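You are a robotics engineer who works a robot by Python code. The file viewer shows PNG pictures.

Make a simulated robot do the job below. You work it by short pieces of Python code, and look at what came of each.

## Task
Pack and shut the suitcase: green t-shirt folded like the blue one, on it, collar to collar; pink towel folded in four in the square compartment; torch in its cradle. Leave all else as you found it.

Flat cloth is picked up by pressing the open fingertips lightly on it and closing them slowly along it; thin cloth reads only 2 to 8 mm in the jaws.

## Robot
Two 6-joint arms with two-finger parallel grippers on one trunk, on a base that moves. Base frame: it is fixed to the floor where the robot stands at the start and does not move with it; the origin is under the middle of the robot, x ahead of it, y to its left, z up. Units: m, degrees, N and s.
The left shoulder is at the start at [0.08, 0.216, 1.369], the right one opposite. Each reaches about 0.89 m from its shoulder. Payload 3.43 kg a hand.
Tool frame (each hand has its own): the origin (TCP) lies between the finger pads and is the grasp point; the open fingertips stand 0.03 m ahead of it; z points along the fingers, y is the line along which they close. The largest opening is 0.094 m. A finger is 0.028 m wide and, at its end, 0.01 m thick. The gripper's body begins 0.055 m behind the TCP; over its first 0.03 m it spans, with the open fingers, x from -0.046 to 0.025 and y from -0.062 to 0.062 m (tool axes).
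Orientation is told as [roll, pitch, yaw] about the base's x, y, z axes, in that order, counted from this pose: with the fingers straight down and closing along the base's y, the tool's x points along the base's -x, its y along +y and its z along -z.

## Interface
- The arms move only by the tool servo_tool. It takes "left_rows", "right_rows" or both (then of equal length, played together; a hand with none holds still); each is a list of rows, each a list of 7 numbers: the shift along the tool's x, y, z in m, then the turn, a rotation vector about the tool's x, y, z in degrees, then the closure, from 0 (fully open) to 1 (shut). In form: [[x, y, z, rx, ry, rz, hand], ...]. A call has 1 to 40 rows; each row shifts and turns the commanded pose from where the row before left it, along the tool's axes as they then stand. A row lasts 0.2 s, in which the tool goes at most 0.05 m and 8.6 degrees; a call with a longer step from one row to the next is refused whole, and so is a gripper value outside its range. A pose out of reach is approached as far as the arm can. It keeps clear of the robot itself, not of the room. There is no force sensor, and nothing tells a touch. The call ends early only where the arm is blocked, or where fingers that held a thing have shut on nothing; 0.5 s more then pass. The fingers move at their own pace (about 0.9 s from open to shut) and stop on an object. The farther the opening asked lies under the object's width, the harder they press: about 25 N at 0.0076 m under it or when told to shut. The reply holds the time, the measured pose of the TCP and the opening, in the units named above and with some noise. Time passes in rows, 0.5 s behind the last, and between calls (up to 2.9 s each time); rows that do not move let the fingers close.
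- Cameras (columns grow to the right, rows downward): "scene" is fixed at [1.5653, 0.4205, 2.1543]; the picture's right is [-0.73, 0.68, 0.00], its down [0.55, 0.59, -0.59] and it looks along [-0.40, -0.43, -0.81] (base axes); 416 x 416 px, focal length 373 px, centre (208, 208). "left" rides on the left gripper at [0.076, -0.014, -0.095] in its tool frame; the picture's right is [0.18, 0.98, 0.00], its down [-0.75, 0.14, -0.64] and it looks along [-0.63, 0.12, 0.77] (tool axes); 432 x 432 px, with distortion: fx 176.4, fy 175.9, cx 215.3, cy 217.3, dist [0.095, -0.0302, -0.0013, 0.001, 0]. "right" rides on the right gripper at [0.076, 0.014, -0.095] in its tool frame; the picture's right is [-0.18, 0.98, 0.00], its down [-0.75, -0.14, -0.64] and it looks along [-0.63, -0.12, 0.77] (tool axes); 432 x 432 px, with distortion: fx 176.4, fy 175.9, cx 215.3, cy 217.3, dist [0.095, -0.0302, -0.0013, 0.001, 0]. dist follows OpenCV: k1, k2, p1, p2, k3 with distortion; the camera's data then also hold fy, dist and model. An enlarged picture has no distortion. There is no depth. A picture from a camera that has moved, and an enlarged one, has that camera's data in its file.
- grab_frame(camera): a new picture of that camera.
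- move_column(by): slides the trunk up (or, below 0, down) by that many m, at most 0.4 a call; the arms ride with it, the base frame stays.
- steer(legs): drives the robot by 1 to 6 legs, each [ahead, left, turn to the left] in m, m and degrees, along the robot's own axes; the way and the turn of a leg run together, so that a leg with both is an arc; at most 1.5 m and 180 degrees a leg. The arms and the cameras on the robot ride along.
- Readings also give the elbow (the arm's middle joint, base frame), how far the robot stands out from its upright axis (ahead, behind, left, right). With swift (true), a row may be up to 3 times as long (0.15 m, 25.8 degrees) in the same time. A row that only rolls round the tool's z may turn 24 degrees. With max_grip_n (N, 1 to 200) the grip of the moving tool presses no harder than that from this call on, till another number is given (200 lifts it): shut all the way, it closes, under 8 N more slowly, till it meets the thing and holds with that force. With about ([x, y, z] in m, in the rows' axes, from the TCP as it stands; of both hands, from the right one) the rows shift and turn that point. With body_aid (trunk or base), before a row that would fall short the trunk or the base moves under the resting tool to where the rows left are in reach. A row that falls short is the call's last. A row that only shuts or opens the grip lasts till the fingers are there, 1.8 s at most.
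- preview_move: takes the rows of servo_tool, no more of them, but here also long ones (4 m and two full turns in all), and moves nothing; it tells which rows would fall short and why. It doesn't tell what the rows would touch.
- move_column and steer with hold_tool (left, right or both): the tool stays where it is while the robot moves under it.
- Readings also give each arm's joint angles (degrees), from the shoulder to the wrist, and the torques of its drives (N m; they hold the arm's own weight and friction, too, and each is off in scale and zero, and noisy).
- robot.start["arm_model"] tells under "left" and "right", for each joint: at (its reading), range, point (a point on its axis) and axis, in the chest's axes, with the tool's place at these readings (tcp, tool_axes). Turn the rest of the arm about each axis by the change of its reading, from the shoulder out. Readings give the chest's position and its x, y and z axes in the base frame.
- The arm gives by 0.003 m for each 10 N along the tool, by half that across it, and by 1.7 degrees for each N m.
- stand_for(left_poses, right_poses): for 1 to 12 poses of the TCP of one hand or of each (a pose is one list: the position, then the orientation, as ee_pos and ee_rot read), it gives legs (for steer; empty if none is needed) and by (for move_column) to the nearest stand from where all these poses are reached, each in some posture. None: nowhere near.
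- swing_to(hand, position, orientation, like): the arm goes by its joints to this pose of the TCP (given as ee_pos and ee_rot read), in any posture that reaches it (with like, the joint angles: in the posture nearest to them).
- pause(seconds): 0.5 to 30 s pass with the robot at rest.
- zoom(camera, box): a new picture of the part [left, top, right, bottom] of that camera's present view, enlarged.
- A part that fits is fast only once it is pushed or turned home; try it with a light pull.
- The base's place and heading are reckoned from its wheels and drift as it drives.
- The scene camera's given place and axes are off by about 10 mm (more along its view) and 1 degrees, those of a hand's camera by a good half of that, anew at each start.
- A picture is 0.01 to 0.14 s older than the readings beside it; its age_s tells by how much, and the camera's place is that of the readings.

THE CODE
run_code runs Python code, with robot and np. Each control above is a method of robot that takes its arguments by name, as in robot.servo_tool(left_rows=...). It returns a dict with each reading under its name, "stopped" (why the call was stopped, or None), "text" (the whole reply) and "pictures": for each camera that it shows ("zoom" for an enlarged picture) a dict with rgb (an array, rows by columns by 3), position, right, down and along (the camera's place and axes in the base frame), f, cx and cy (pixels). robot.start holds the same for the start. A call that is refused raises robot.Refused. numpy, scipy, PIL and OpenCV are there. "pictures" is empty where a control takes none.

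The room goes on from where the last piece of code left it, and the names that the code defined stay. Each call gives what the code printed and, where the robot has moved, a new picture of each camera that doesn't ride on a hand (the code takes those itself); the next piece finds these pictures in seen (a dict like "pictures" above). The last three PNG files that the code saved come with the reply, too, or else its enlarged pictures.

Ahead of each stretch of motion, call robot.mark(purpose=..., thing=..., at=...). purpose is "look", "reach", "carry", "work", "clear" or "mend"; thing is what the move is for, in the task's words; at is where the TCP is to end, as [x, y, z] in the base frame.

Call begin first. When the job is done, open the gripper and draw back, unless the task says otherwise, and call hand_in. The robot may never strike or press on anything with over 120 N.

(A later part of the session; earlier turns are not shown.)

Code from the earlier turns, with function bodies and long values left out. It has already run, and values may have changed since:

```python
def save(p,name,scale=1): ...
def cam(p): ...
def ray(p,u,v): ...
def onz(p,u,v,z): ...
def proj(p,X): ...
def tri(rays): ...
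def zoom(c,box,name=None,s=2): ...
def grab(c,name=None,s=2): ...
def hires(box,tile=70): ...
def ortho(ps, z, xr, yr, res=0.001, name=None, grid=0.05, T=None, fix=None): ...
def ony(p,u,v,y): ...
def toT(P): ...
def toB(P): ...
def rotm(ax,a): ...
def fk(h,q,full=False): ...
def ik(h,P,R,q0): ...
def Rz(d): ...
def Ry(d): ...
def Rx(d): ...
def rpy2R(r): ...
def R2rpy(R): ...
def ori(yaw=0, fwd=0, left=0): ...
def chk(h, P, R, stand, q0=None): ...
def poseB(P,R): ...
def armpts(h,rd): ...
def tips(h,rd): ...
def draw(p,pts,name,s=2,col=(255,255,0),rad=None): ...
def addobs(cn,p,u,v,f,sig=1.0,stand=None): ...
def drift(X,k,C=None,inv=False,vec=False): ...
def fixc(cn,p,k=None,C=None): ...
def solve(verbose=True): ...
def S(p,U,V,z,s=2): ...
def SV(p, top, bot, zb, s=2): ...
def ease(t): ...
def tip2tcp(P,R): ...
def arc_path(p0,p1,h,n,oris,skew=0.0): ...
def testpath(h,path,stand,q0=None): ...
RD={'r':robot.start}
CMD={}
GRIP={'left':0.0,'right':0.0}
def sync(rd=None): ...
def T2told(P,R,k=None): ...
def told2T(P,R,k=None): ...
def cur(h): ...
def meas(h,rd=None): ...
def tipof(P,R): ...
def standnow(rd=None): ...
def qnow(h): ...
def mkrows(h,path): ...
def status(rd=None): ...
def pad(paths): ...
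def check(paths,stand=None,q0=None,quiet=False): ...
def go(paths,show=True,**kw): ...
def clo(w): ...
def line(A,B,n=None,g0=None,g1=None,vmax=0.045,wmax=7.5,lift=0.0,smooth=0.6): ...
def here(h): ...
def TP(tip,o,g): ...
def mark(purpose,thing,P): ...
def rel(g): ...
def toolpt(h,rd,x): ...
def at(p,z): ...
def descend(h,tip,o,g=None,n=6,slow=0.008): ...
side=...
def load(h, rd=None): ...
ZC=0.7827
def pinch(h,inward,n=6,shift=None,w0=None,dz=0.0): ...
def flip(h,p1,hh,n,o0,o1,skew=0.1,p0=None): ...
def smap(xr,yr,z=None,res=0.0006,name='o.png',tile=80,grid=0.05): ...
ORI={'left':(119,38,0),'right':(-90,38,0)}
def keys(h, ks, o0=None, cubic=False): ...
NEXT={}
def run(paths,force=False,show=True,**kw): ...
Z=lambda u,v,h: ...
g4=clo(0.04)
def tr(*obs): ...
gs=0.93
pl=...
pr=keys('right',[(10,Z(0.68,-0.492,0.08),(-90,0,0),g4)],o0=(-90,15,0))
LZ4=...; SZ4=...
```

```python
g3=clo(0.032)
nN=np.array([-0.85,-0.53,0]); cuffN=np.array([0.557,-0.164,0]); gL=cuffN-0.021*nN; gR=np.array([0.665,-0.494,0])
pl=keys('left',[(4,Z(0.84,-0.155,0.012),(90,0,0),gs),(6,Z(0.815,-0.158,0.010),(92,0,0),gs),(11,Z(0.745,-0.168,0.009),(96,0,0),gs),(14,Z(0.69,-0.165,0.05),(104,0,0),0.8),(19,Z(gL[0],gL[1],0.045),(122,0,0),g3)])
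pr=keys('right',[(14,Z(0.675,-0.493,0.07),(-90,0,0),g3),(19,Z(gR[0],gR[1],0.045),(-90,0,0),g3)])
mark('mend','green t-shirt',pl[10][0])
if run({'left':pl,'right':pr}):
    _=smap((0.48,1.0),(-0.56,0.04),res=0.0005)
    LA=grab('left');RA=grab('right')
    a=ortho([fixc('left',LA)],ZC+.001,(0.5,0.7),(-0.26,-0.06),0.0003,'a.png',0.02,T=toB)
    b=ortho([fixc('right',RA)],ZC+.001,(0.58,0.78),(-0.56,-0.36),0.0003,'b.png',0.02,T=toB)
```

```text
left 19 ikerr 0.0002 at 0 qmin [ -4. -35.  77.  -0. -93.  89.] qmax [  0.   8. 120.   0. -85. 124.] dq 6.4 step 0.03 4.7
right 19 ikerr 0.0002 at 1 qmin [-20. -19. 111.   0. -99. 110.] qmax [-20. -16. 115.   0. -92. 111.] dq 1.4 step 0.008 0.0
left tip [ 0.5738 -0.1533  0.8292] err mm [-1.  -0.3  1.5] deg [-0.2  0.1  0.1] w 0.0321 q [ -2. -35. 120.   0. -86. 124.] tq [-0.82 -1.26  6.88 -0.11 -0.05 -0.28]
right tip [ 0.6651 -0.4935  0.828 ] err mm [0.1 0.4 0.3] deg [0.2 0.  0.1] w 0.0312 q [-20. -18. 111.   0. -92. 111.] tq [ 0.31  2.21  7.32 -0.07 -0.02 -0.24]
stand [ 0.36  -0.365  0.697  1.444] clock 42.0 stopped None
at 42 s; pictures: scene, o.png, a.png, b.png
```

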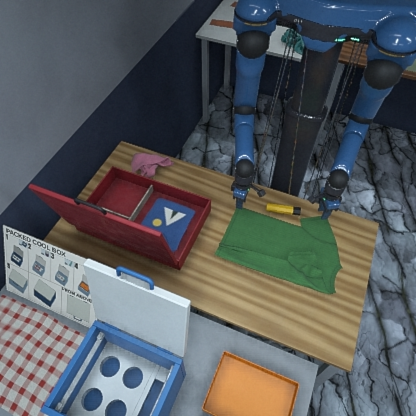

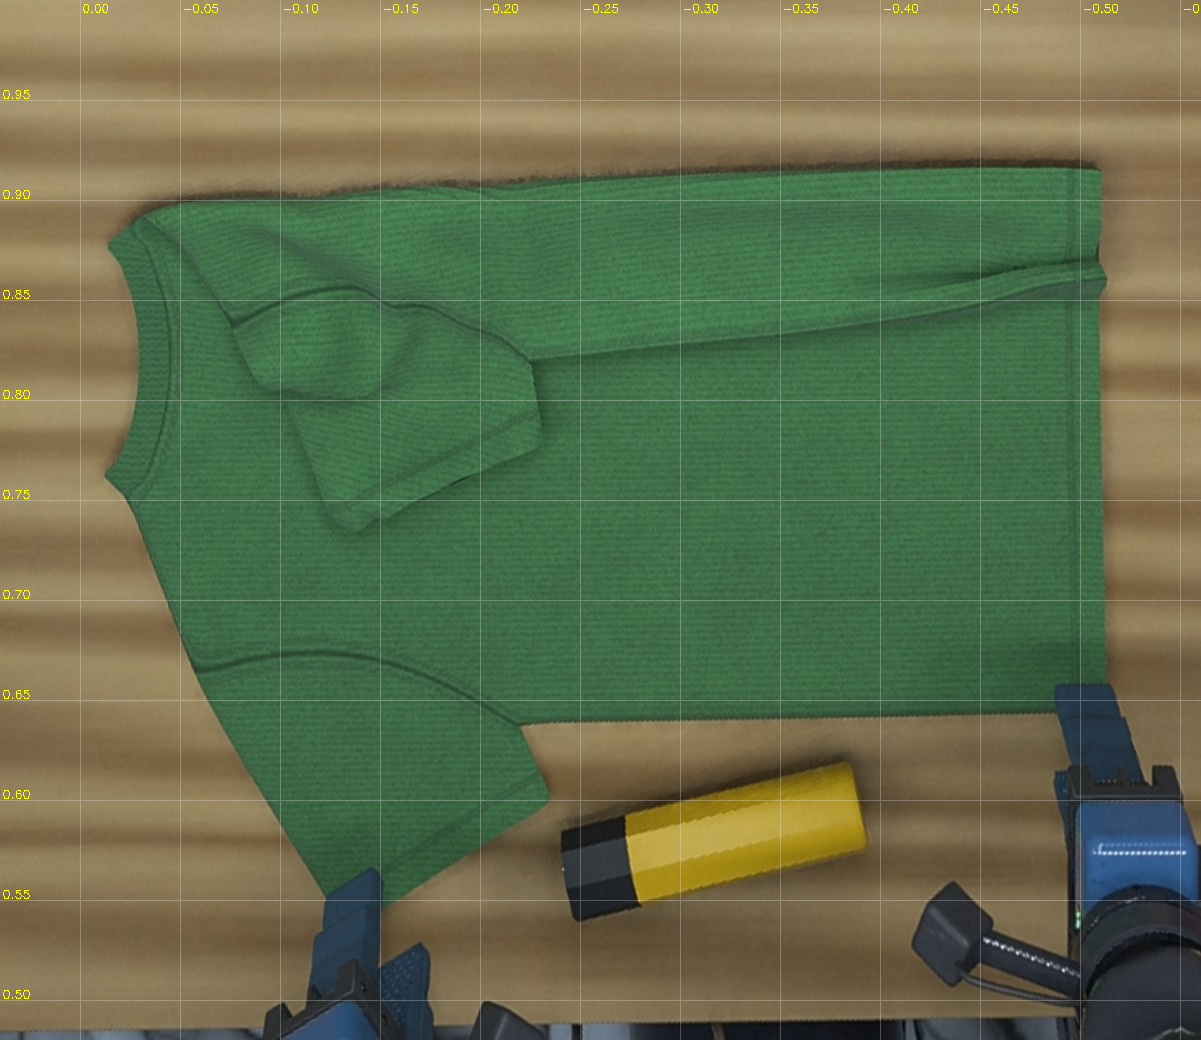

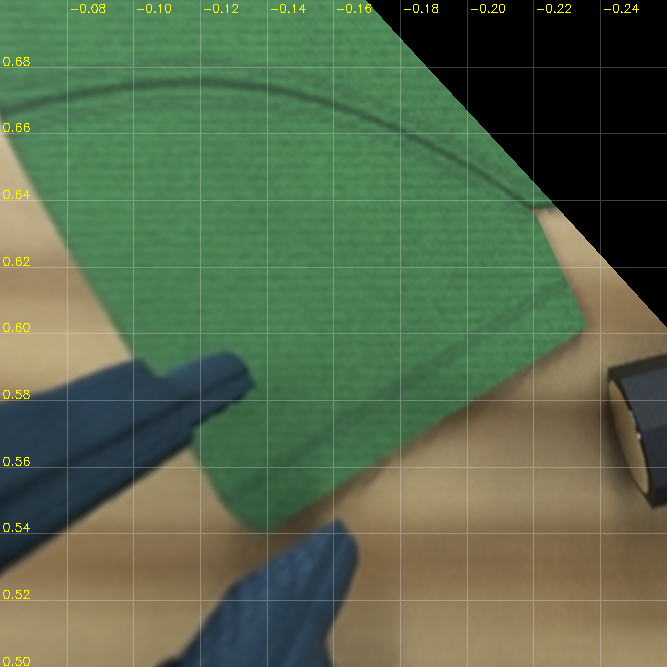

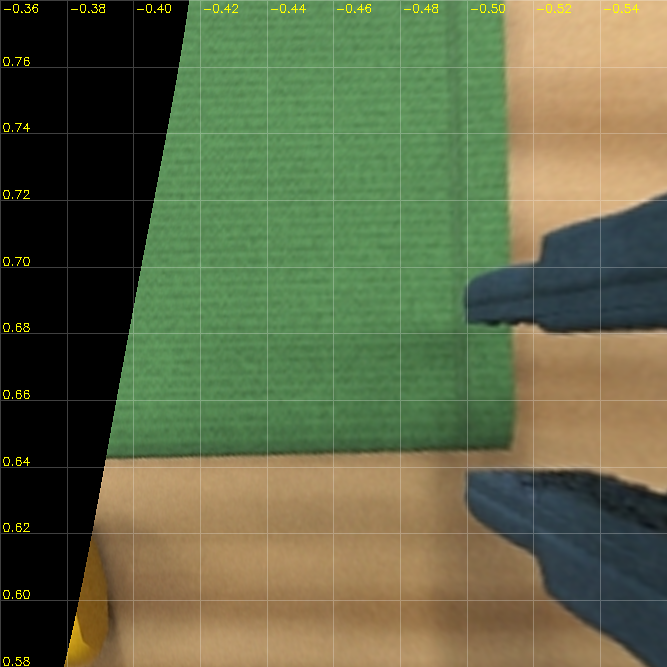

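```python
def down_pinch(h,tip,o,inward,n0=4,n=5,shift=None,delay=0.3,g=None,wend=0.004):
    g=GRIP[h] if g is None else g
    tip=np.array(tip,float)
    p=keys(h,[(n0,tip+[0,0,0.006],o,g),(n0+2,tip,o,g)])
    P,R,_=p[-1]; w0=(1-g)*0.094; shift=(w0-wend)/2 if shift is None else shift
    p.append((P,R,g))
    for i in range(1,n+3):
        s=min(1,max(0,(i-delay)/n*w0/(w0-wend)))
        p.append((P+np.array(inward)*shift*s,R,g+(1-g)*min(1,i/n)))
    return p
gR=np.array([0.666,-0.496,0])
mark('reach','green t-shirt',at(gL,ZC+0.03))
rd=run({'left':down_pinch('left',at(gL,ZC-0.0022),(122,0,0),-nN,n0=3),'right':down_pinch('right',at(gR,ZC-0.0022),(-90,0,0),[1,0,0],n0=3)})
print(load('left'),load('right'))
side([zoom('left',[110,60,330,280]),zoom('right',[110,60,330,280])],'h.png')
if rd and min(rd['left_gripper_width'],rd['right_gripper_width'])>0.002:
    pl=keys('left',[(3,Z(0.61,-0.147,0.028),(117,-2,0),1),(7,Z(0.68,-0.148,0.058),(100,-6,0),1),(11,Z(0.765,-0.15,0.055),(78,-12,0),1),(15,Z(0.83,-0.152,0.02),(60,-16,0),1)])
    pr=keys('right',[(3,Z(0.688,-0.496,0.018),(-90,-2,0),1),(7,Z(0.715,-0.496,0.038),(-90,-6,0),1),(11,Z(0.75,-0.495,0.031),(-90,-12,0),1),(15,Z(0.773,-0.495,0.013),(-90,-16,0),1)])
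    mark('work','green t-shirt',pl[-1][0])
    if run({'left':pl,'right':pr}):
        _=smap((0.6,1.0),(-0.56,0.04),res=0.0005)
        side([grab('left'),grab('right')],'i.png')
```

```text
left 13 ikerr 0.0002 at 0 qmin [ -2. -34. 110.  -0. -84. 121.] qmax [  1. -31. 118.   0. -78. 124.] dq 3.8 step 0.019 0.0
right 13 ikerr 0.0002 at 0 qmin [-20. -18.  99.   0. -90. 109.] qmax [-19. -15. 109.   0. -84. 111.] dq 3.7 step 0.019 0.0
left tip [ 0.5851 -0.146   0.7826] err mm [-1.5 -0.6  2.1] deg [0.1 0.3 0.2] w 0.0042 q [  0. -31. 110.  -0. -79. 121.] tq [-1.29  0.35  5.86 -0.15  0.26 -0.19]
right tip [ 0.6802 -0.4953  0.7826] err mm [0.1 0.7 2.1] deg [ 0.1 -0.2 -0. ] w 0.0051 q [-19. -15. 100.   0. -84. 110.] tq [ 0.02  2.09  5.67 -0.1   0.19 -0.23]
stand [ 0.359 -0.366  0.704  1.444] clock 45.0 stopped None
(np.float64(-7.5), np.float64(4.0)) (np.float64(8.9), np.float64(5.1))
left 15 ikerr 0.0001 at 0 qmin [  -1.  -30.   63.   -0. -106.   60.] qmax [  1.  18. 113.   0. -80. 120.] dq 8.6 step 0.025 6.0
right 15 ikerr 0.0002 at 4 qmin [ -19.  -15.   75.    0. -101.  102.] qmax [-11.   9. 102.   3. -85. 109.] dq 4.1 step 0.01 1.6
left tip [ 0.8289 -0.152   0.8033] err mm [-1.2  0.   0.6] deg [-0.  -0.1  0.2] w 0.0042 q [ -1.  18.  64.   0. -98.  60.] tq [-1.21 14.21  6.99 -0.08 -0.33 -0.13]
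right tip [ 0.7731 -0.4942  0.7961] err mm [0.2 0.6 0.4] deg [ 0.3  0.2 -0. ] w 0.0042 q [ -11.    9.   75.    4. -100.  102.] tq [ 0.41 10.77  6.92 -0.05 -0.32 -0.21]
stand [ 0.36  -0.365  0.704  1.444] clock 48.5 stopped None
at 49 s; pictures: scene, h.png, o.png, i.png
```

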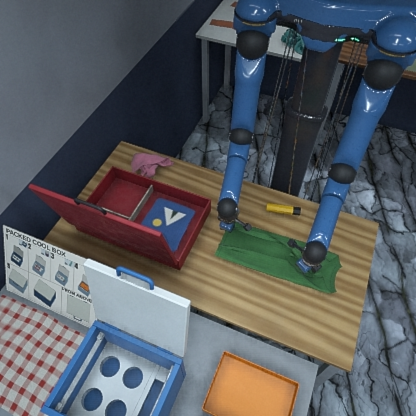

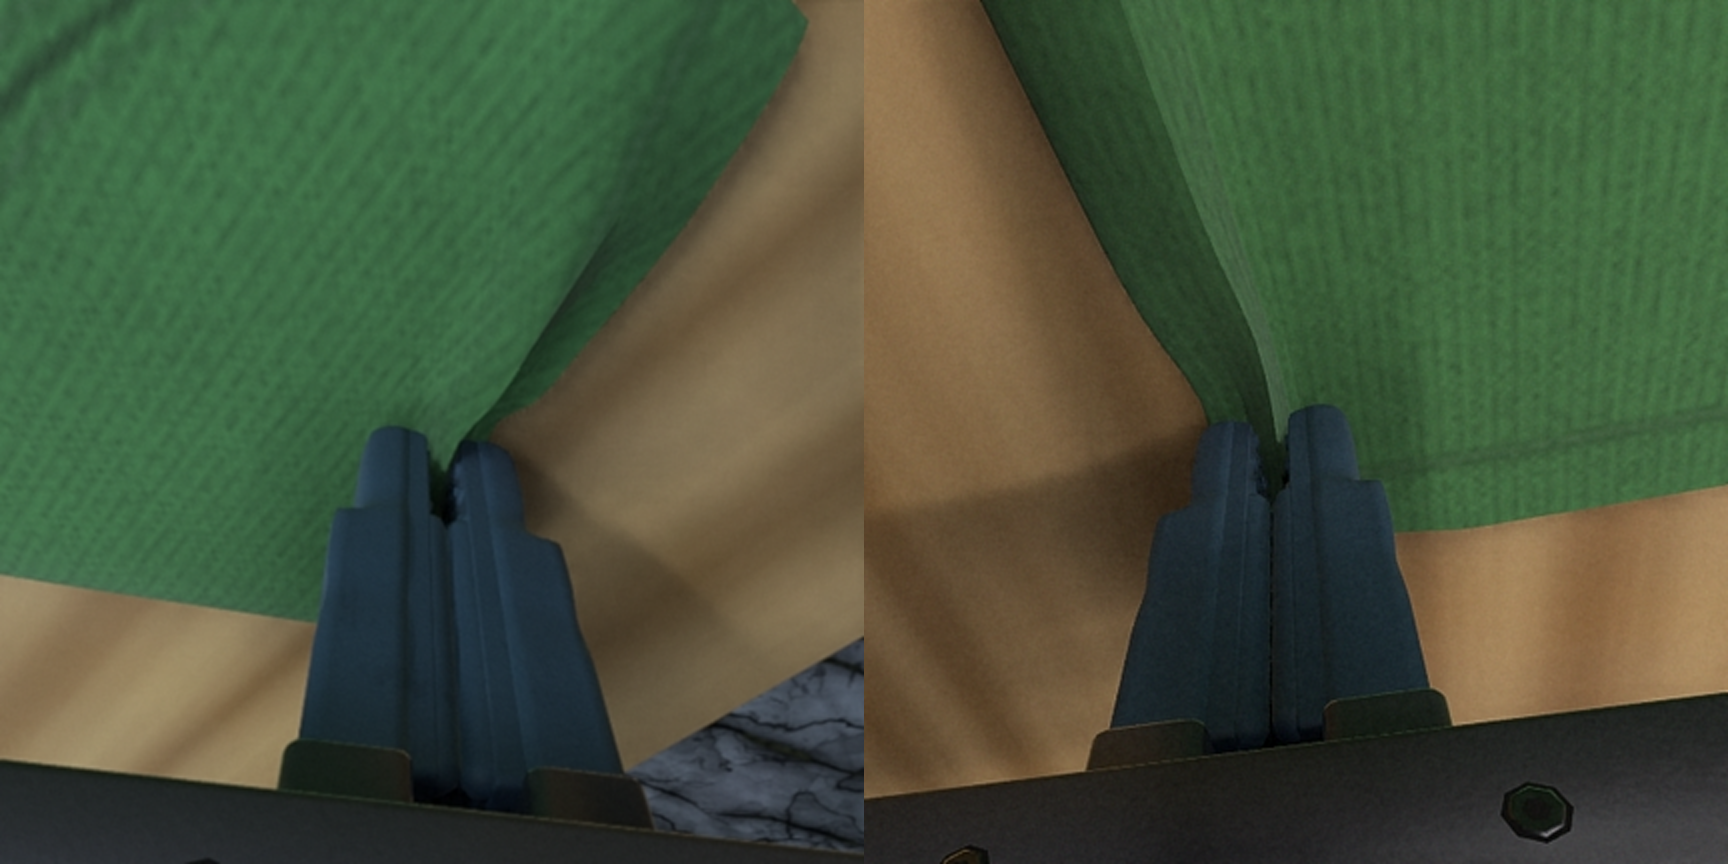

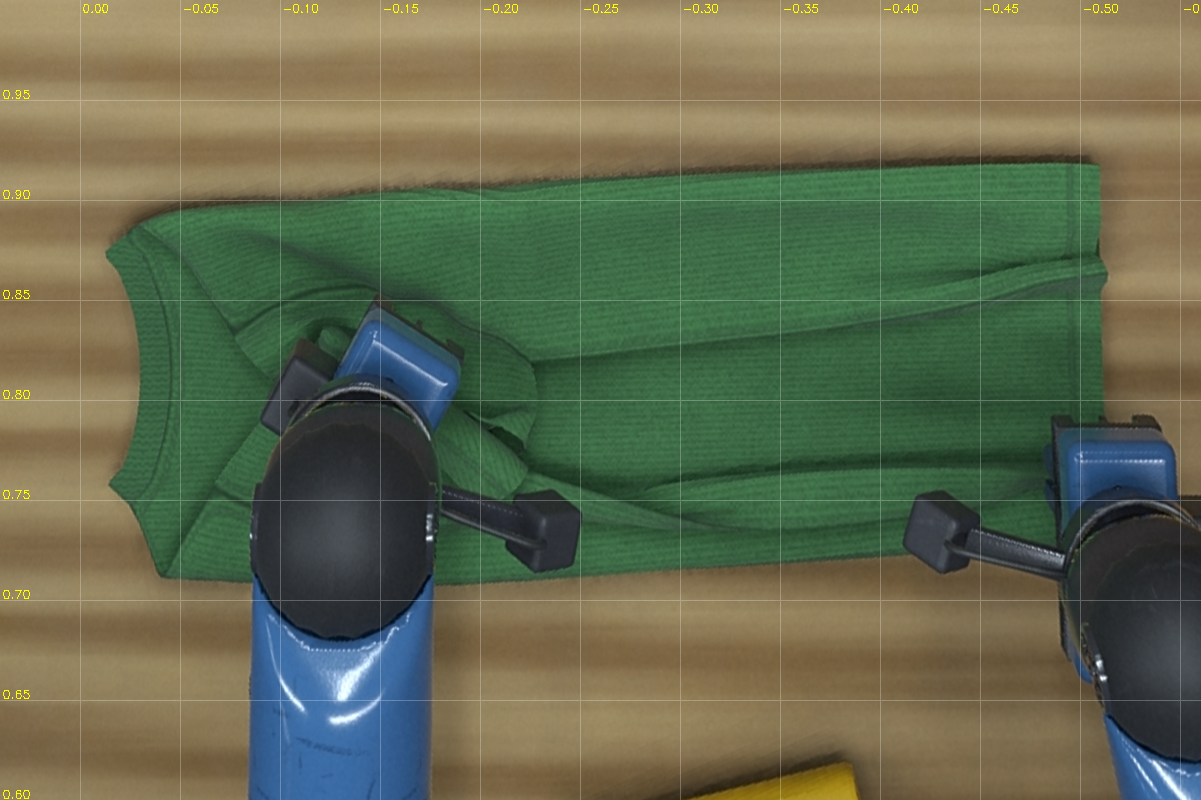

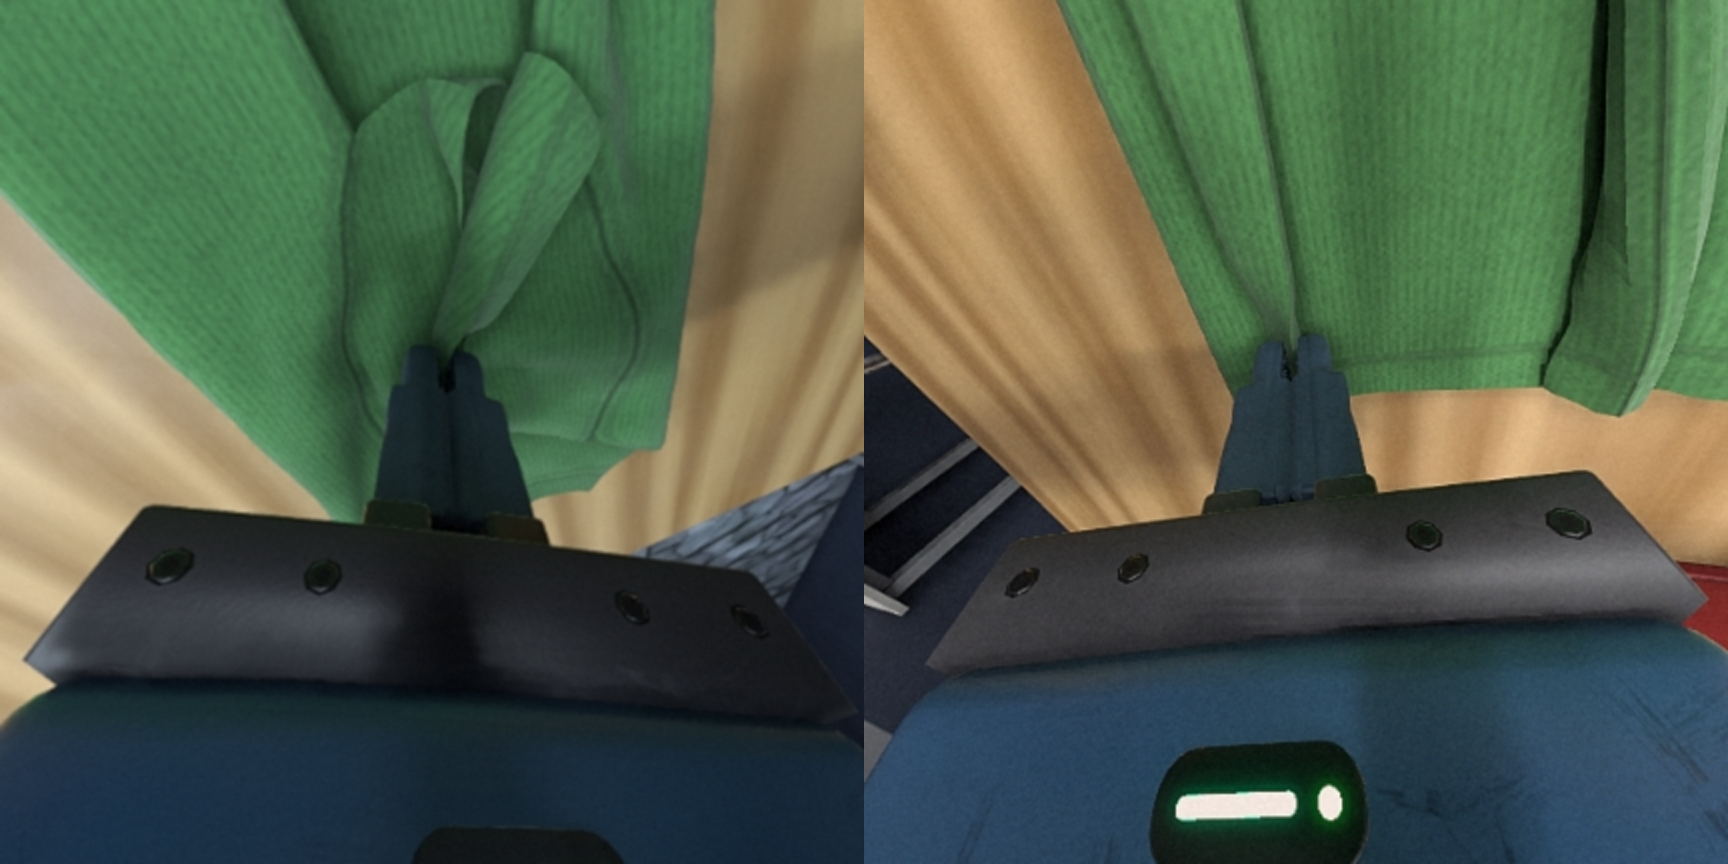

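```python
gw=clo(0.016)
pl=keys('left',[(2,Z(0.838,-0.153,0.017),(60,-14,0),1),(3,Z(0.84,-0.153,0.016),(60,-13,0),gw),(4,Z(0.845,-0.155,0.015),(60,-11,0),gw),(9,Z(0.893,-0.175,0.016),(62,-2,0),gw),(12,Z(0.885,-0.18,0.055),(66,2,0),gw),(15,Z(0.84,-0.19,0.09),(72,6,0),gw)])
pr=keys('right',[(2,Z(0.777,-0.495,0.01),(-90,-14,0),1),(3,Z(0.778,-0.495,0.009),(-90,-13,0),gw),(4,Z(0.782,-0.495,0.009),(-90,-11,0),gw),(9,Z(0.828,-0.492,0.008),(-90,-2,0),gw),(12,Z(0.82,-0.485,0.05),(-90,2,0),gw),(15,Z(0.78,-0.46,0.09),(-90,6,0),gw)])
mark('clear','green t-shirt',pl[-1][0])
if run({'left':pl,'right':pr}):
    _=smap((0.6,1.0),(-0.56,0.04),res=0.0005)
    LA=grab('left');RA=grab('right');side([LA,RA],'i.png')
```

```text
left 15 ikerr 0.0002 at 7 qmin [ -7.   4.  62.  -1. -97.  60.] qmax [ -1.  20.  97.   0. -84.  78.] dq 7.9 step 0.026 3.0
right 15 ikerr 0.0002 at 6 qmin [-20.  -3.  75.  -2. -99. 102.] qmax [-11.   9. 105.   3. -87. 111.] dq 6.3 step 0.027 2.0
left tip [ 0.8392 -0.1895  0.8723] err mm [-0.8  0.5 -0.4] deg [ 0.  -0.  -0.1] w 0.0162 q [ -7.   4.  97.  -1. -95.  78.] tq [-0.46 11.67  7.01 -0.04 -0.02 -0.2 ]
right tip [ 0.7801 -0.4593  0.8725] err mm [ 0.2  0.6 -0.1] deg [ 0.1  0.3 -0.1] w 0.0162 q [-20.  -3. 104.  -2. -96. 111.] tq [ 0.2   8.25  7.06 -0.17  0.12 -0.21]
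stand [ 0.36  -0.366  0.702  1.444] clock 52.2 stopped None
at 52 s; pictures: scene, o.png, i.png
```

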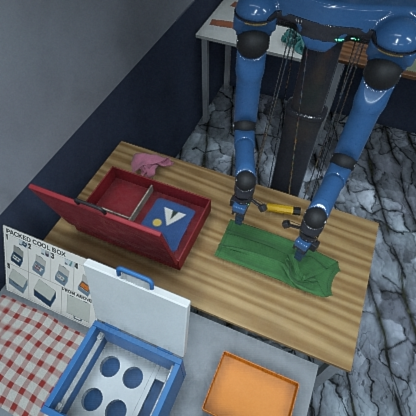

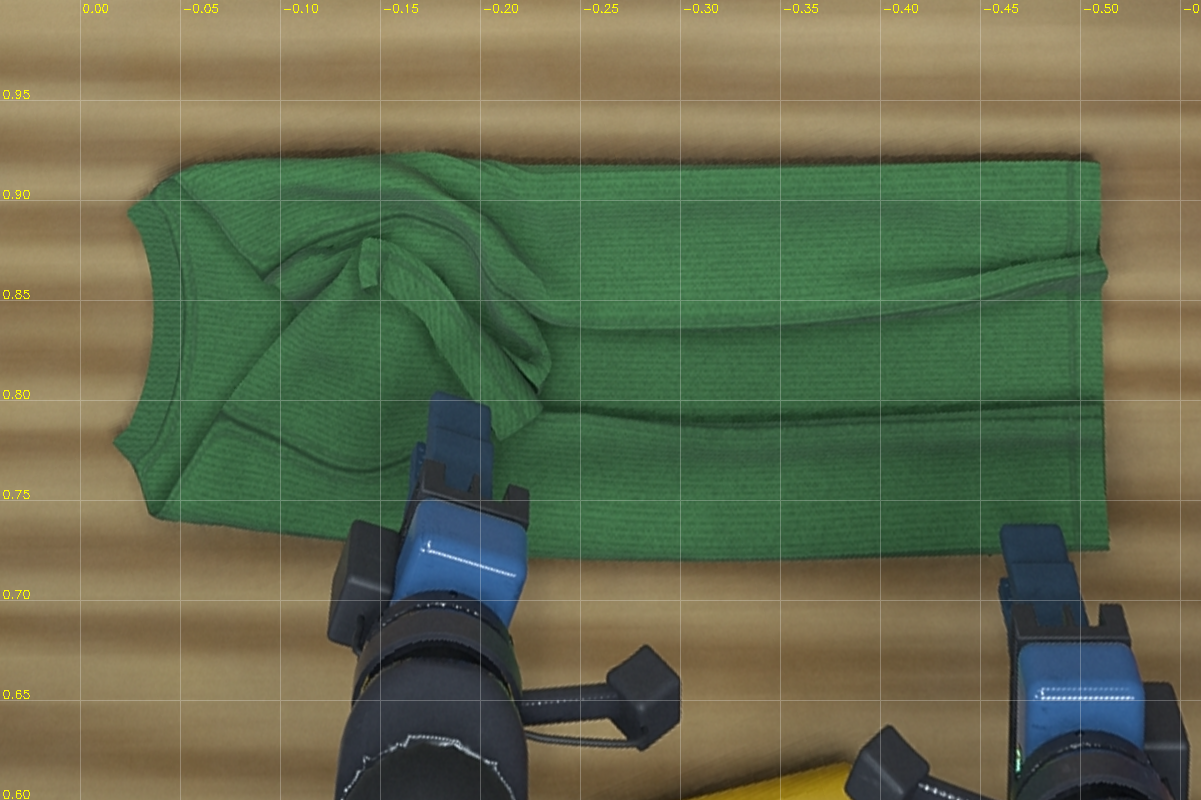

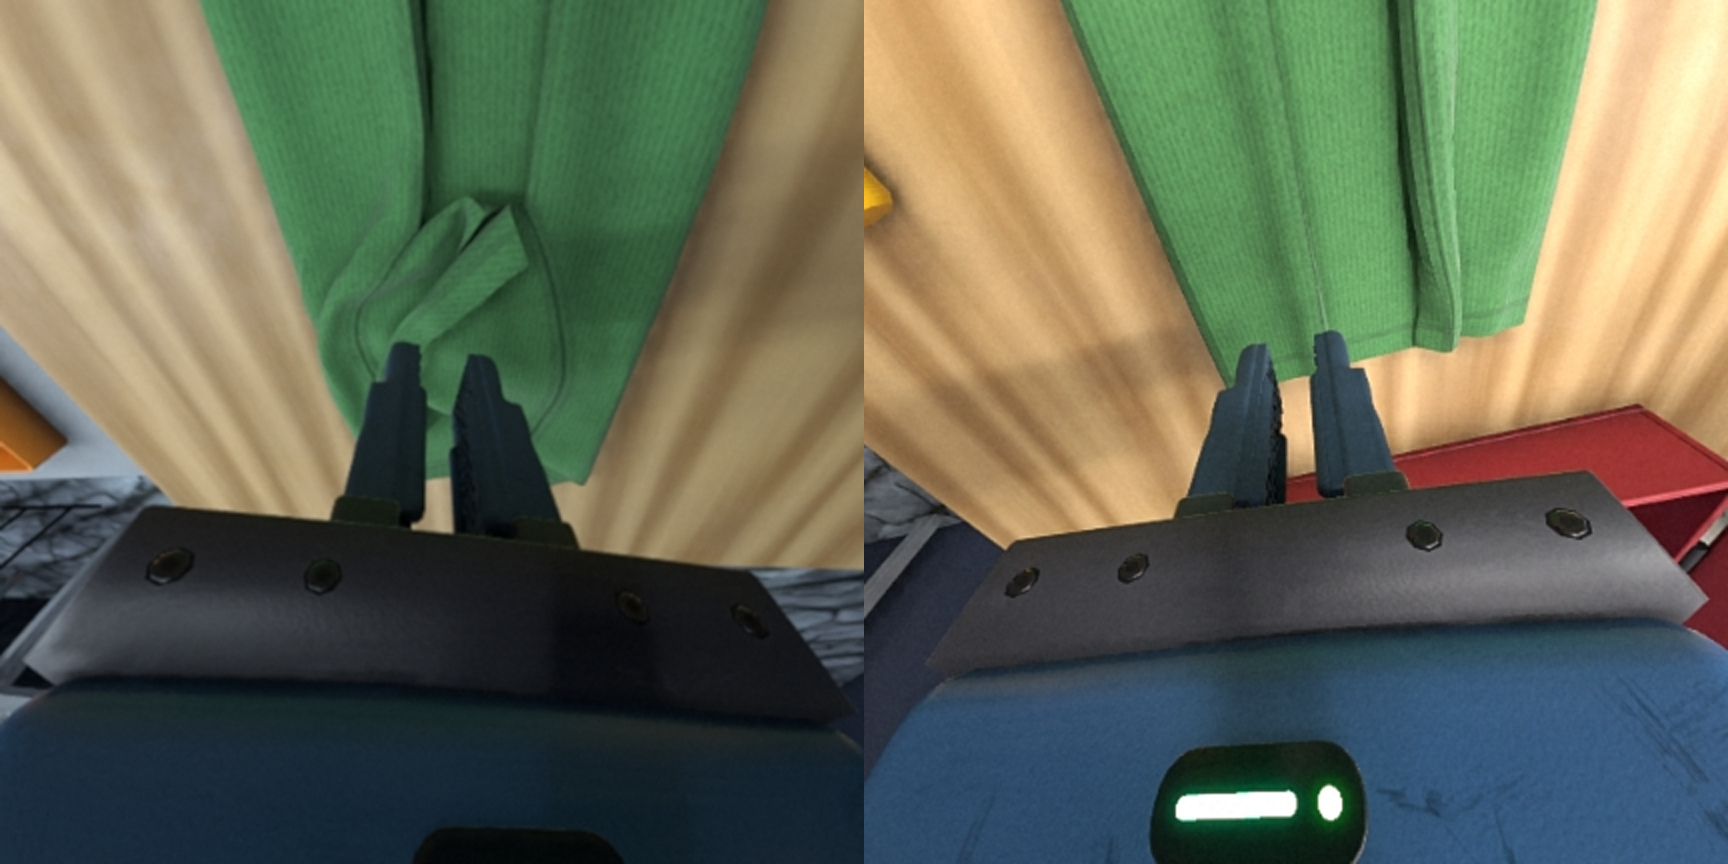

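```python
def spheres(h,q,stand,w=0.02):
    P,R,pts,axs=fk(h,q,True); Rc=Rz(stand[2]); c=np.array([stand[0],stand[1],stand[3]])
    out=[]
    for t in np.linspace(0.3,1,5): out.append((pts[1]*(1-t)+pts[2]*t,0.056))
    e2=pts[3]+(pts[3]-pts[4])*0.4
    for t in np.linspace(0,1,8): out.append((e2*(1-t)+pts[4]*t,0.05))
    sy=-1 if h=='left' else 1
    T=[((0,0,-0.17),0.047),((0,0,-0.135),0.046),((0,0,-0.115),0.042)]
    for y in (-0.035,0,0.035): T+=[((0,y,-0.078),0.029)]
    T+=[((-0.033,0,-0.072),0.022),((0.083,0.015*sy,-0.104),0.02),((0.058,0.008*sy,-0.112),0.014)]
    for s in (-1,1):
        T+=[((0,s*(w/2+0.012),-0.055),0.017),((0,s*(w/2+0.009),-0.025),0.016),((0,s*(w/2+0.006),0.0),0.014),((0,s*(w/2+0.005),0.018),0.012)]
    for x,r_ in T: out.append((P+R@np.array(x),r_))
    C=np.array([o[0] for o in out])@Rc.T+c
    return C,np.array([o[1] for o in out])
def boxd(C,r,lo,hi,Rb=None,org=None):
    X=C if Rb is None else (C-org)@Rb
    d=np.maximum(np.maximum(np.array(lo)-X,X-np.array(hi)),0)
    return np.linalg.norm(d,axis=1)-r
LID={'ang':105.0}
HINGE=np.array([1.032,0,0.864])
def envd(C,r):
    D={}
    D['table']=boxd(C[:-8],r[:-8],(0.49,-1.21,0.7),(1.15,0.095,ZC)).min()
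    D['case']=min(boxd(C,r,lo,hi).min() for lo,hi in [((0.712,-1.105,ZC),(0.726,-0.61,0.864)),((0.712,-0.622,ZC),(1.033,-0.608,0.864)),((0.712,-1.107,ZC),(1.033,-1.093,0.864)),((1.02,-1.105,ZC),(1.034,-0.61,0.864))])
    D['lid']=boxd(C,r,(-0.325,-1.105,0),(0,-0.608,0.025),Ry(LID['ang']),HINGE).min()
    D['wall']=(C[:,1]-r).min()+1.27
    return D
def clear(Q,stand=None,W=None,verbose=True):
    stand=stand or standnow(); n=len(next(iter(Q.values())))
    Q={h:(Q[h] if h in Q else np.tile(qnow(h),(n,1))) for h in ('left','right')}
    res={}
    for i in range(n):
        Sx={h:spheres(h,Q[h][i],stand,0.03 if W is None or h not in W else W[h][i]) for h in Q}
        (a,ra),(b,rb)=Sx['left'],Sx['right']
        d={'arms':(np.linalg.norm(a[:,None]-b[None],axis=2)-ra[:,None]-rb[None]).min()}
        for h in Q:
            for k,v in envd(*Sx[h]).items(): d[h[0]+'_'+k]=v
        for k,v in d.items():
            if k not in res or v<res[k][0]: res[k]=(round(float(v),3),i)
    if verbose: print('clear',{k:v for k,v in res.items() if v[0]<0.06})
    return res
def pairtest(l,r_,stand,ql=None,qr=None):
    out=[]
    for h,(tip,o),q0 in (('left',l,ql),('right',r_,qr)):
        P,R,_=TP(tip,o,1)
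        if q0 is None:
            best=None
            for j7 in (-120,0,120):
                qq,e=chk(h,P,R,stand,[0,20,80,0,-80,j7])
                if best is None or e<best[1]-1e-4: best=(qq,e)
        else: best=chk(h,P,R,stand,q0)
        out.append(best)
    res=clear({'left':[out[0][0]],'right':[out[1][0]]},stand,verbose=False)
    return round(out[0][1],3),round(out[1][1],3),res['arms'][0],round(min(v[0] for k,v in res.items() if k!='arms'),3),out[0][0].round(0),out[1][0].round(0)
for cz in (1.444,1.38,1.33):
    sd=(0.36,-0.365,0.7,cz); print('chest',cz)
    for fl,fr in [(0,15),(0,22),(8,25)]:
        print(' start',fl,fr,pairtest((Z(0.895,-0.485,0),(0,fl,0)),(Z(0.752,-0.488,0),(0,fr,0)),sd))
    for ol,orr in [((0,10,0),(0,30,0)),((0,10,-20),(0,25,20)),((0,20,-25),(0,25,30)),((0,20,-35),(0,15,35)),((0,5,-20),(0,35,35))]:
        print(' mid',ol,orr,pairtest((Z(0.895,-0.29,0.13),ol),(Z(0.752,-0.29,0.13),orr),sd))
        print(' end',ol,orr,pairtest((Z(0.895,-0.07,0.02),ol),(Z(0.755,-0.07,0.02),orr),sd))
```

```text
chest 1.444
 start 0 15 (0.027, 0.0, 0.013, 0.059, array([-37.,  52.,   2.,   0., -53.,  36.]), array([-20., -13.,  97.,  -5., -69.,  22.]))
 start 0 22 (0.027, 0.0, 0.023, 0.058, array([-37.,  52.,   2.,   0., -53.,  36.]), array([-22., -17.,  98.,  -9., -61.,  26.]))
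 start 8 25 (0.008, 0.0, 0.012, 0.058, array([-39.,  49.,   6.,  -6., -48.,  42.]), array([-23., -18.,  98., -12., -57.,  28.]))
 mid (0, 10, 0) (0, 30, 0) (0.0, 0.0, -0.029, 0.185, array([-19.,  14.,  90.,  -3., -95.,  18.]), array([-56.,  -1., 104., -25., -86.,  55.]))
 end (0, 10, 0) (0, 30, 0) (0.0, 0.017, -0.073, 0.086, array([ 10.,  12.,  73.,   2., -75., -11.]), array([-68.,  41.,  22., -33., -56.,  85.]))
 mid (0, 10, -20) (0, 25, 20) (0.0, 0.0, 0.042, 0.181, array([ -9.,  11.,  92.,  18., -90.,  10.]), array([-44.,  -9., 111.,  -4., -70.,  45.]))
 end (0, 10, -20) (0, 25, 20) (0.0, 0.0, -0.002, 0.071, array([ 20.,  17.,  64.,  23., -79., -25.]), array([-63.,  26.,  46., -19., -44.,  74.]))
 mid (0, 20, -25) (0, 25, 30) (0.0, 0.0, 0.036, 0.168, array([ -7.,   4.,  97.,  22., -78.,   7.]), array([-39., -12., 111.,   8., -61.,  38.]))
 end (0, 20, -25) (0, 25, 30) (0.0, 0.0, 0.034, 0.058, array([ 24.,  12.,  67.,  32., -73., -33.]), array([-60.,  20.,  52., -12., -34.,  69.]))
 mid (0, 20, -35) (0, 15, 35) (0.0, 0.0, 0.044, 0.164, array([ -2.,   4.,  94.,  35., -77.,  -0.]), array([-31.,  -9., 109.,  22., -69.,  29.]))
 end (0, 20, -35) (0, 15, 35) (0.0, 0.0, 0.042, 0.054, array([ 28.,  17.,  56.,  42., -77., -40.]), array([-55.,  21.,  52.,  12., -35.,  49.]))
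 mid (0, 5, -20) (0, 35, 35) (0.0, 0.0, 0.082, 0.152, array([ -9.,  14.,  88.,  19., -94.,  11.]), array([-41., -17., 110.,   4., -43.,  40.]))
 end (0, 5, -20) (0, 35, 35) (0.0, 0.0, 0.065, 0.042, array([ 19.,  20.,  59.,  21., -82., -23.]), array([-63.,  18.,  50., -37., -24.,  92.]))
chest 1.38
 start 0 15 (0.0, 0.0, 0.02, 0.059, array([-37.,  42.,  32.,   0., -75.,  36.]), array([-20., -14., 109.,  -5., -81.,  20.]))
 start 0 22 (0.0, 0.0, 0.032, 0.058, array([-37.,  42.,  32.,   0., -75.,  36.]), array([-22., -18., 111.,  -9., -72.,  24.]))
 start 8 25 (0.0, 0.0, 0.016, 0.058, array([-39.,  34.,  47.,  -5., -75.,  39.]), array([-23., -20., 111., -10., -68.,  25.]))
 mid (0, 10, 0) (0, 30, 0) (0.0, 0.0, -0.033, 0.159, array([ -19.,   16.,   99.,   -3., -106.,   18.]), array([-56.,   1., 113., -25., -96.,  50.]))
 end (0, 10, 0) (0, 30, 0) (0.0, 0.0, -0.077, 0.075, array([ 10.,  11.,  86.,   2., -87., -11.]), array([-68.,  36.,  42., -30., -69.,  78.]))
 mid (0, 10, -20) (0, 25, 20) (0.0, 0.0, 0.036, 0.158, array([  -9.,   13.,  101.,   18., -100.,   14.]), array([-44.,  -7., 121.,  -3., -82.,  44.]))
 end (0, 10, -20) (0, 25, 20) (0.0, 0.0, -0.02, 0.071, array([ 20.,  15.,  79.,  22., -91., -20.]), array([-63.,  22.,  65., -15., -58.,  68.]))
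 mid (0, 20, -25) (0, 25, 30) (0.0, 0.0, 0.036, 0.162, array([ -7.,   6., 107.,  22., -89.,  11.]), array([-39., -11., 122.,   7., -72.,  40.]))
 end (0, 20, -25) (0, 25, 30) (0.0, 0.0, 0.025, 0.058, array([ 24.,  10.,  81.,  31., -84., -26.]), array([-60.,  16.,  70.,  -9., -48.,  65.]))
 mid (0, 20, -35) (0, 15, 35) (0.0, 0.0, 0.044, 0.157, array([ -2.,   5., 104.,  34., -86.,   6.]), array([-31.,  -8., 119.,  21., -79.,  34.]))
 end (0, 20, -35) (0, 15, 35) (0.0, 0.0, 0.042, 0.054, array([ 28.,  14.,  73.,  40., -87., -31.]), array([-55.,  17.,  70.,   9., -49.,  52.]))
 mid (0, 5, -20) (0, 35, 35) (0.0, 0.0, 0.066, 0.152, array([  -9.,   16.,   97.,   20., -104.,   14.]), array([-41., -17., 121.,   3., -55.,  41.]))
 end (0, 5, -20) (0, 35, 35) (0.0, 0.0, 0.024, 0.042, array([ 19.,  18.,  74.,  21., -94., -19.]), array([-63.,  13.,  69., -24., -37.,  78.]))
chest 1.33
 start 0 15 (0.0, 0.0, 0.02, 0.059, array([-37.,  38.,  50.,   0., -88.,  36.]), array([-20., -14., 118.,  -5., -90.,  20.]))
 start 0 22 (0.0, 0.0, 0.032, 0.058, array([-37.,  38.,  50.,   0., -88.,  36.]), array([-22., -18., 120.,  -8., -81.,  22.]))
 start 8 25 (0.0, 0.0, 0.017, 0.058, array([-39.,  32.,  60.,  -5., -85.,  38.]), array([-23., -20., 120., -10., -77.,  24.]))
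 mid (0, 10, 0) (0, 30, 0) (0.0, 0.0, -0.046, 0.116, array([ -19.,   19.,  104.,   -3., -114.,   17.]), array([ -56.,    4.,  120.,  -25., -104.,   46.]))
 end (0, 10, 0) (0, 30, 0) (0.0, 0.0, -0.058, 0.075, array([ 10.,  12.,  94.,   2., -96., -10.]), array([-68.,  33.,  56., -28., -79.,  72.]))
 mid (0, 10, -20) (0, 25, 20) (0.0, 0.0, 0.028, 0.112, array([  -9.,   16.,  106.,   19., -108.,   17.]), array([-44.,  -3., 127.,  -3., -92.,  44.]))
 end (0, 10, -20) (0, 25, 20) (0.0, 0.0, -0.024, 0.071, array([ 20.,  15.,  87.,  23., -99., -17.]), array([-63.,  21.,  75., -14., -67.,  66.]))
 mid (0, 20, -25) (0, 25, 30) (0.0, 0.0, 0.036, 0.113, array([ -7.,   9., 113.,  22., -97.,  14.]), array([-39.,  -8., 129.,   7., -82.,  41.]))
 end (0, 20, -25) (0, 25, 30) (0.0, 0.0, 0.014, 0.058, array([ 24.,  10.,  91.,  31., -92., -21.]), array([-60.,  15.,  80.,  -8., -57.,  63.]))
 mid (0, 20, -35) (0, 15, 35) (0.0, 0.0, 0.044, 0.11, array([ -2.,   8., 110.,  34., -93.,  11.]), array([-31.,  -5., 126.,  21., -88.,  37.]))
 end (0, 20, -35) (0, 15, 35) (0.0, 0.0, 0.029, 0.054, array([ 28.,  13.,  83.,  40., -94., -25.]), array([-55.,  16.,  80.,   8., -59.,  54.]))
 mid (0, 5, -20) (0, 35, 35) (0.0, 0.0, 0.057, 0.125, array([  -9.,   19.,  103.,   21., -112.,   17.]), array([-41., -15., 129.,   3., -64.,  42.]))
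 end (0, 5, -20) (0, 35, 35) (0.0, 0.0, 0.009, 0.042, array([  19.,   18.,   83.,   21., -103.,  -16.]), array([-63.,  11.,  80., -20., -46.,  72.]))
at 52 s; pictures: none, as the robot has not moved
```

```python
SD=(0.36,-0.366,0.7,1.39)
oLh=(0,0,0); oRh=(0,17,0)
hL=np.array(Z(0.897,-0.485,-0.0003)); hR=np.array(Z(0.756,-0.488,0.003))
pl=keys('left',[(6,Z(0.885,-0.33,0.095),(25,5,0),g4),(11,hL+[0,0,0.05],oLh,g4)])
pr=keys('right',[(7,Z(0.75,-0.49,0.075),(-35,14,0),g4),(13,hR+[0,0,0.05],oRh,g4)])
pl=keys('left',[(7,Z(0.885,-0.32,0.095),(25,5,0),g4),(13,hL+[0,0,0.05],oLh,g4)])
def fake(paths):
    # plan a follow-up from the end of these paths
    sv=(dict(CMD),dict(GRIP),dict(ORI))
    for h,p in paths.items(): CMD[h]=T2told(p[-1][0],p[-1][1]); GRIP[h]=p[-1][2]; ORI[h]=NEXT[h]
    return sv
def unfake(sv): CMD.update(sv[0]);GRIP.update(sv[1]);ORI.update(sv[2])
sv=fake({'left':pl,'right':pr})
pl2=down_pinch('left',hL,oLh,[0,1,0],n0=3,wend=0.008);pr2=down_pinch('right',hR,oRh,[0,1,0],n0=3,wend=0.008)
fake({'left':pl2,'right':pr2})
def hemfold():
    a=keys('left',[(3,Z(0.897,-0.435,0.04),(0,0,-3),1),(8,Z(0.897,-0.32,0.115),(0,6,-14),1),(12,Z(0.898,-0.205,0.118),(0,12,-22),1),(16,Z(0.90,-0.115,0.068),(-3,15,-27),1),(19,Z(0.902,-0.075,0.036),(-5,15,-28),1)])
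    b=keys('right',[(3,Z(0.756,-0.438,0.042),(0,21,6),1),(8,Z(0.756,-0.322,0.115),(0,25,20),1),(12,Z(0.757,-0.205,0.118),(0,25,29),1),(16,Z(0.759,-0.11,0.068),(-3,25,34),1),(19,Z(0.761,-0.068,0.036),(-5,25,35),1)])
    return a,b
pl3,pr3=hemfold(); unfake(sv)
q0={h:chk(h,*cur(h),SD,qnow(h))[0] for h in ('left','right')}
ok,Q=check({'left':pl+pl2+pl3,'right':pr+pr2+pr3},SD,q0); clear(Q,SD)
print([clear({h:Q[h][i:i+1] for h in Q},SD,verbose=False)['arms'][0] for i in range(len(Q['left']))])
```

```text
left 45 ikerr 0.0002 at 44 qmin [ -37.    6.   24.   -2. -104.  -29.] qmax [ 24.  45. 104.  32. -70.  77.] dq 10.4 step 0.038 9.0
right 45 ikerr 0.0002 at 7 qmin [ -59.  -15.   71.   -7. -105.   20.] qmax [-19.  15. 121.  -0. -43. 108.] dq 10.7 step 0.029 10.6
clear {'arms': (0.019, 11)}
[0.068, 0.067, 0.071, 0.082, 0.089, 0.079, 0.068, 0.054, 0.041, 0.037, 0.022, 0.019, 0.02, 0.02, 0.02, 0.02, 0.02, 0.02, 0.02, 0.02, 0.02, 0.02, 0.02, 0.02, 0.02, 0.02, 0.021, 0.024, 0.027, 0.029, 0.032, 0.034, 0.037, 0.041, 0.041, 0.039, 0.036, 0.032, 0.03, 0.03, 0.031, 0.033, 0.035, 0.038, 0.04]
at 52 s; pictures: none, as the robot has not moved
```

```python
mark('reach','green t-shirt',hL+[0,0,0.03])
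rd=robot.move_column(by=-0.065,hold_tool='both'); RD['r']=rd; sync(); status()
pr=keys('right',[(9,Z(0.75,-0.49,0.075),(-35,14,0),g4),(16,hR+[0,0,0.05],oRh,g4)])
pl=keys('left',[(9,Z(0.885,-0.32,0.095),(25,5,0),g4),(16,hL+[0,0,0.05],oLh,g4)])
P_={'left':pl,'right':pr}
ok,Q=check(P_); res=clear(Q)
def preview(paths):
    paths=pad(paths); t=robot.preview_move(**{h+'_rows':mkrows(h,p)[0] for h,p in paths.items()})['text']; print(t); return t
t=preview(P_)
if ok and t.startswith('every') and res['arms'][0]>0.012:
    run(P_)
    LA=grab('left');RA=grab('right');side([LA,RA],'i.png')
    a=ortho([fixc('left',LA)],ZC+.004,(0.78,0.98),(-0.58,-0.38),0.0003,None,0.02,T=toB)
    b=ortho([fixc('right',RA)],ZC+.004,(0.66,0.86),(-0.58,-0.38),0.0003,'b.png',0.02,T=toB)
    a=ortho([fixc('left',LA)],ZC+.004,(0.78,0.98),(-0.58,-0.38),0.0003,'a.png',0.02,T=toB)
```

```text
left tip [ 0.8397 -0.1893  0.8735] err mm [0. 0. 0.] deg [0. 0. 0.] w 0.0162 q [  -7.    6.  107.   -1. -106.   78.] tq [-0.79 11.47  6.38 -0.12  0.11 -0.09]
right tip [ 0.7804 -0.4593  0.8729] err mm [0. 0. 0.] deg [0. 0. 0.] w 0.0162 q [ -20.   -1.  114.   -2. -108.  110.] tq [ 0.4   8.38  6.8  -0.1   0.16 -0.25]
stand [ 0.36  -0.365  0.704  1.379] clock 53.8 stopped None
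left 16 ikerr 0.0001 at 1 qmin [ -37.    6.   49.   -2. -106.   36.] qmax [ -7.  38. 106.   0. -88.  77.] dq 8.2 step 0.033 7.0
right 16 ikerr 0.0002 at 8 qmin [ -20.  -15.  115.   -6. -107.   20.] qmax [-19.  -1. 122.  -2. -88. 109.] dq 8.4 step 0.008 8.2
clear {'arms': (0.019, 14)}
every row is in reach
left 16 ikerr 0.0001 at 1 qmin [ -37.    6.   49.   -2. -106.   36.] qmax [ -7.  38. 106.   0. -88.  77.] dq 8.2 step 0.033 7.0
right 16 ikerr 0.0002 at 8 qmin [ -20.  -15.  115.   -6. -107.   20.] qmax [-19.  -1. 122.  -2. -88. 109.] dq 8.4 step 0.008 8.2
left tip [ 0.8976 -0.4851  0.8316] err mm [ 0.6 -0.  -0.8] deg [-0.1 -0.   0.6] w 0.0402 q [-37.  38.  49.   0. -87.  37.] tq [-1.22 19.84  7.58  0.05 -0.09 -0.23]
right tip [ 0.7563 -0.4884  0.8351] err mm [ 0.3 -0.5 -0.6] deg [ 0.1 -0.   0. ] w 0.0402 q [-20. -15. 119.  -6. -88.  20.] tq [ 0.71  4.32  7.59 -0.14  0.19 -0.21]
stand [ 0.36  -0.366  0.704  1.379] clock 57.4 stopped None
at 57 s; pictures: scene, i.png, b.png, a.png
```

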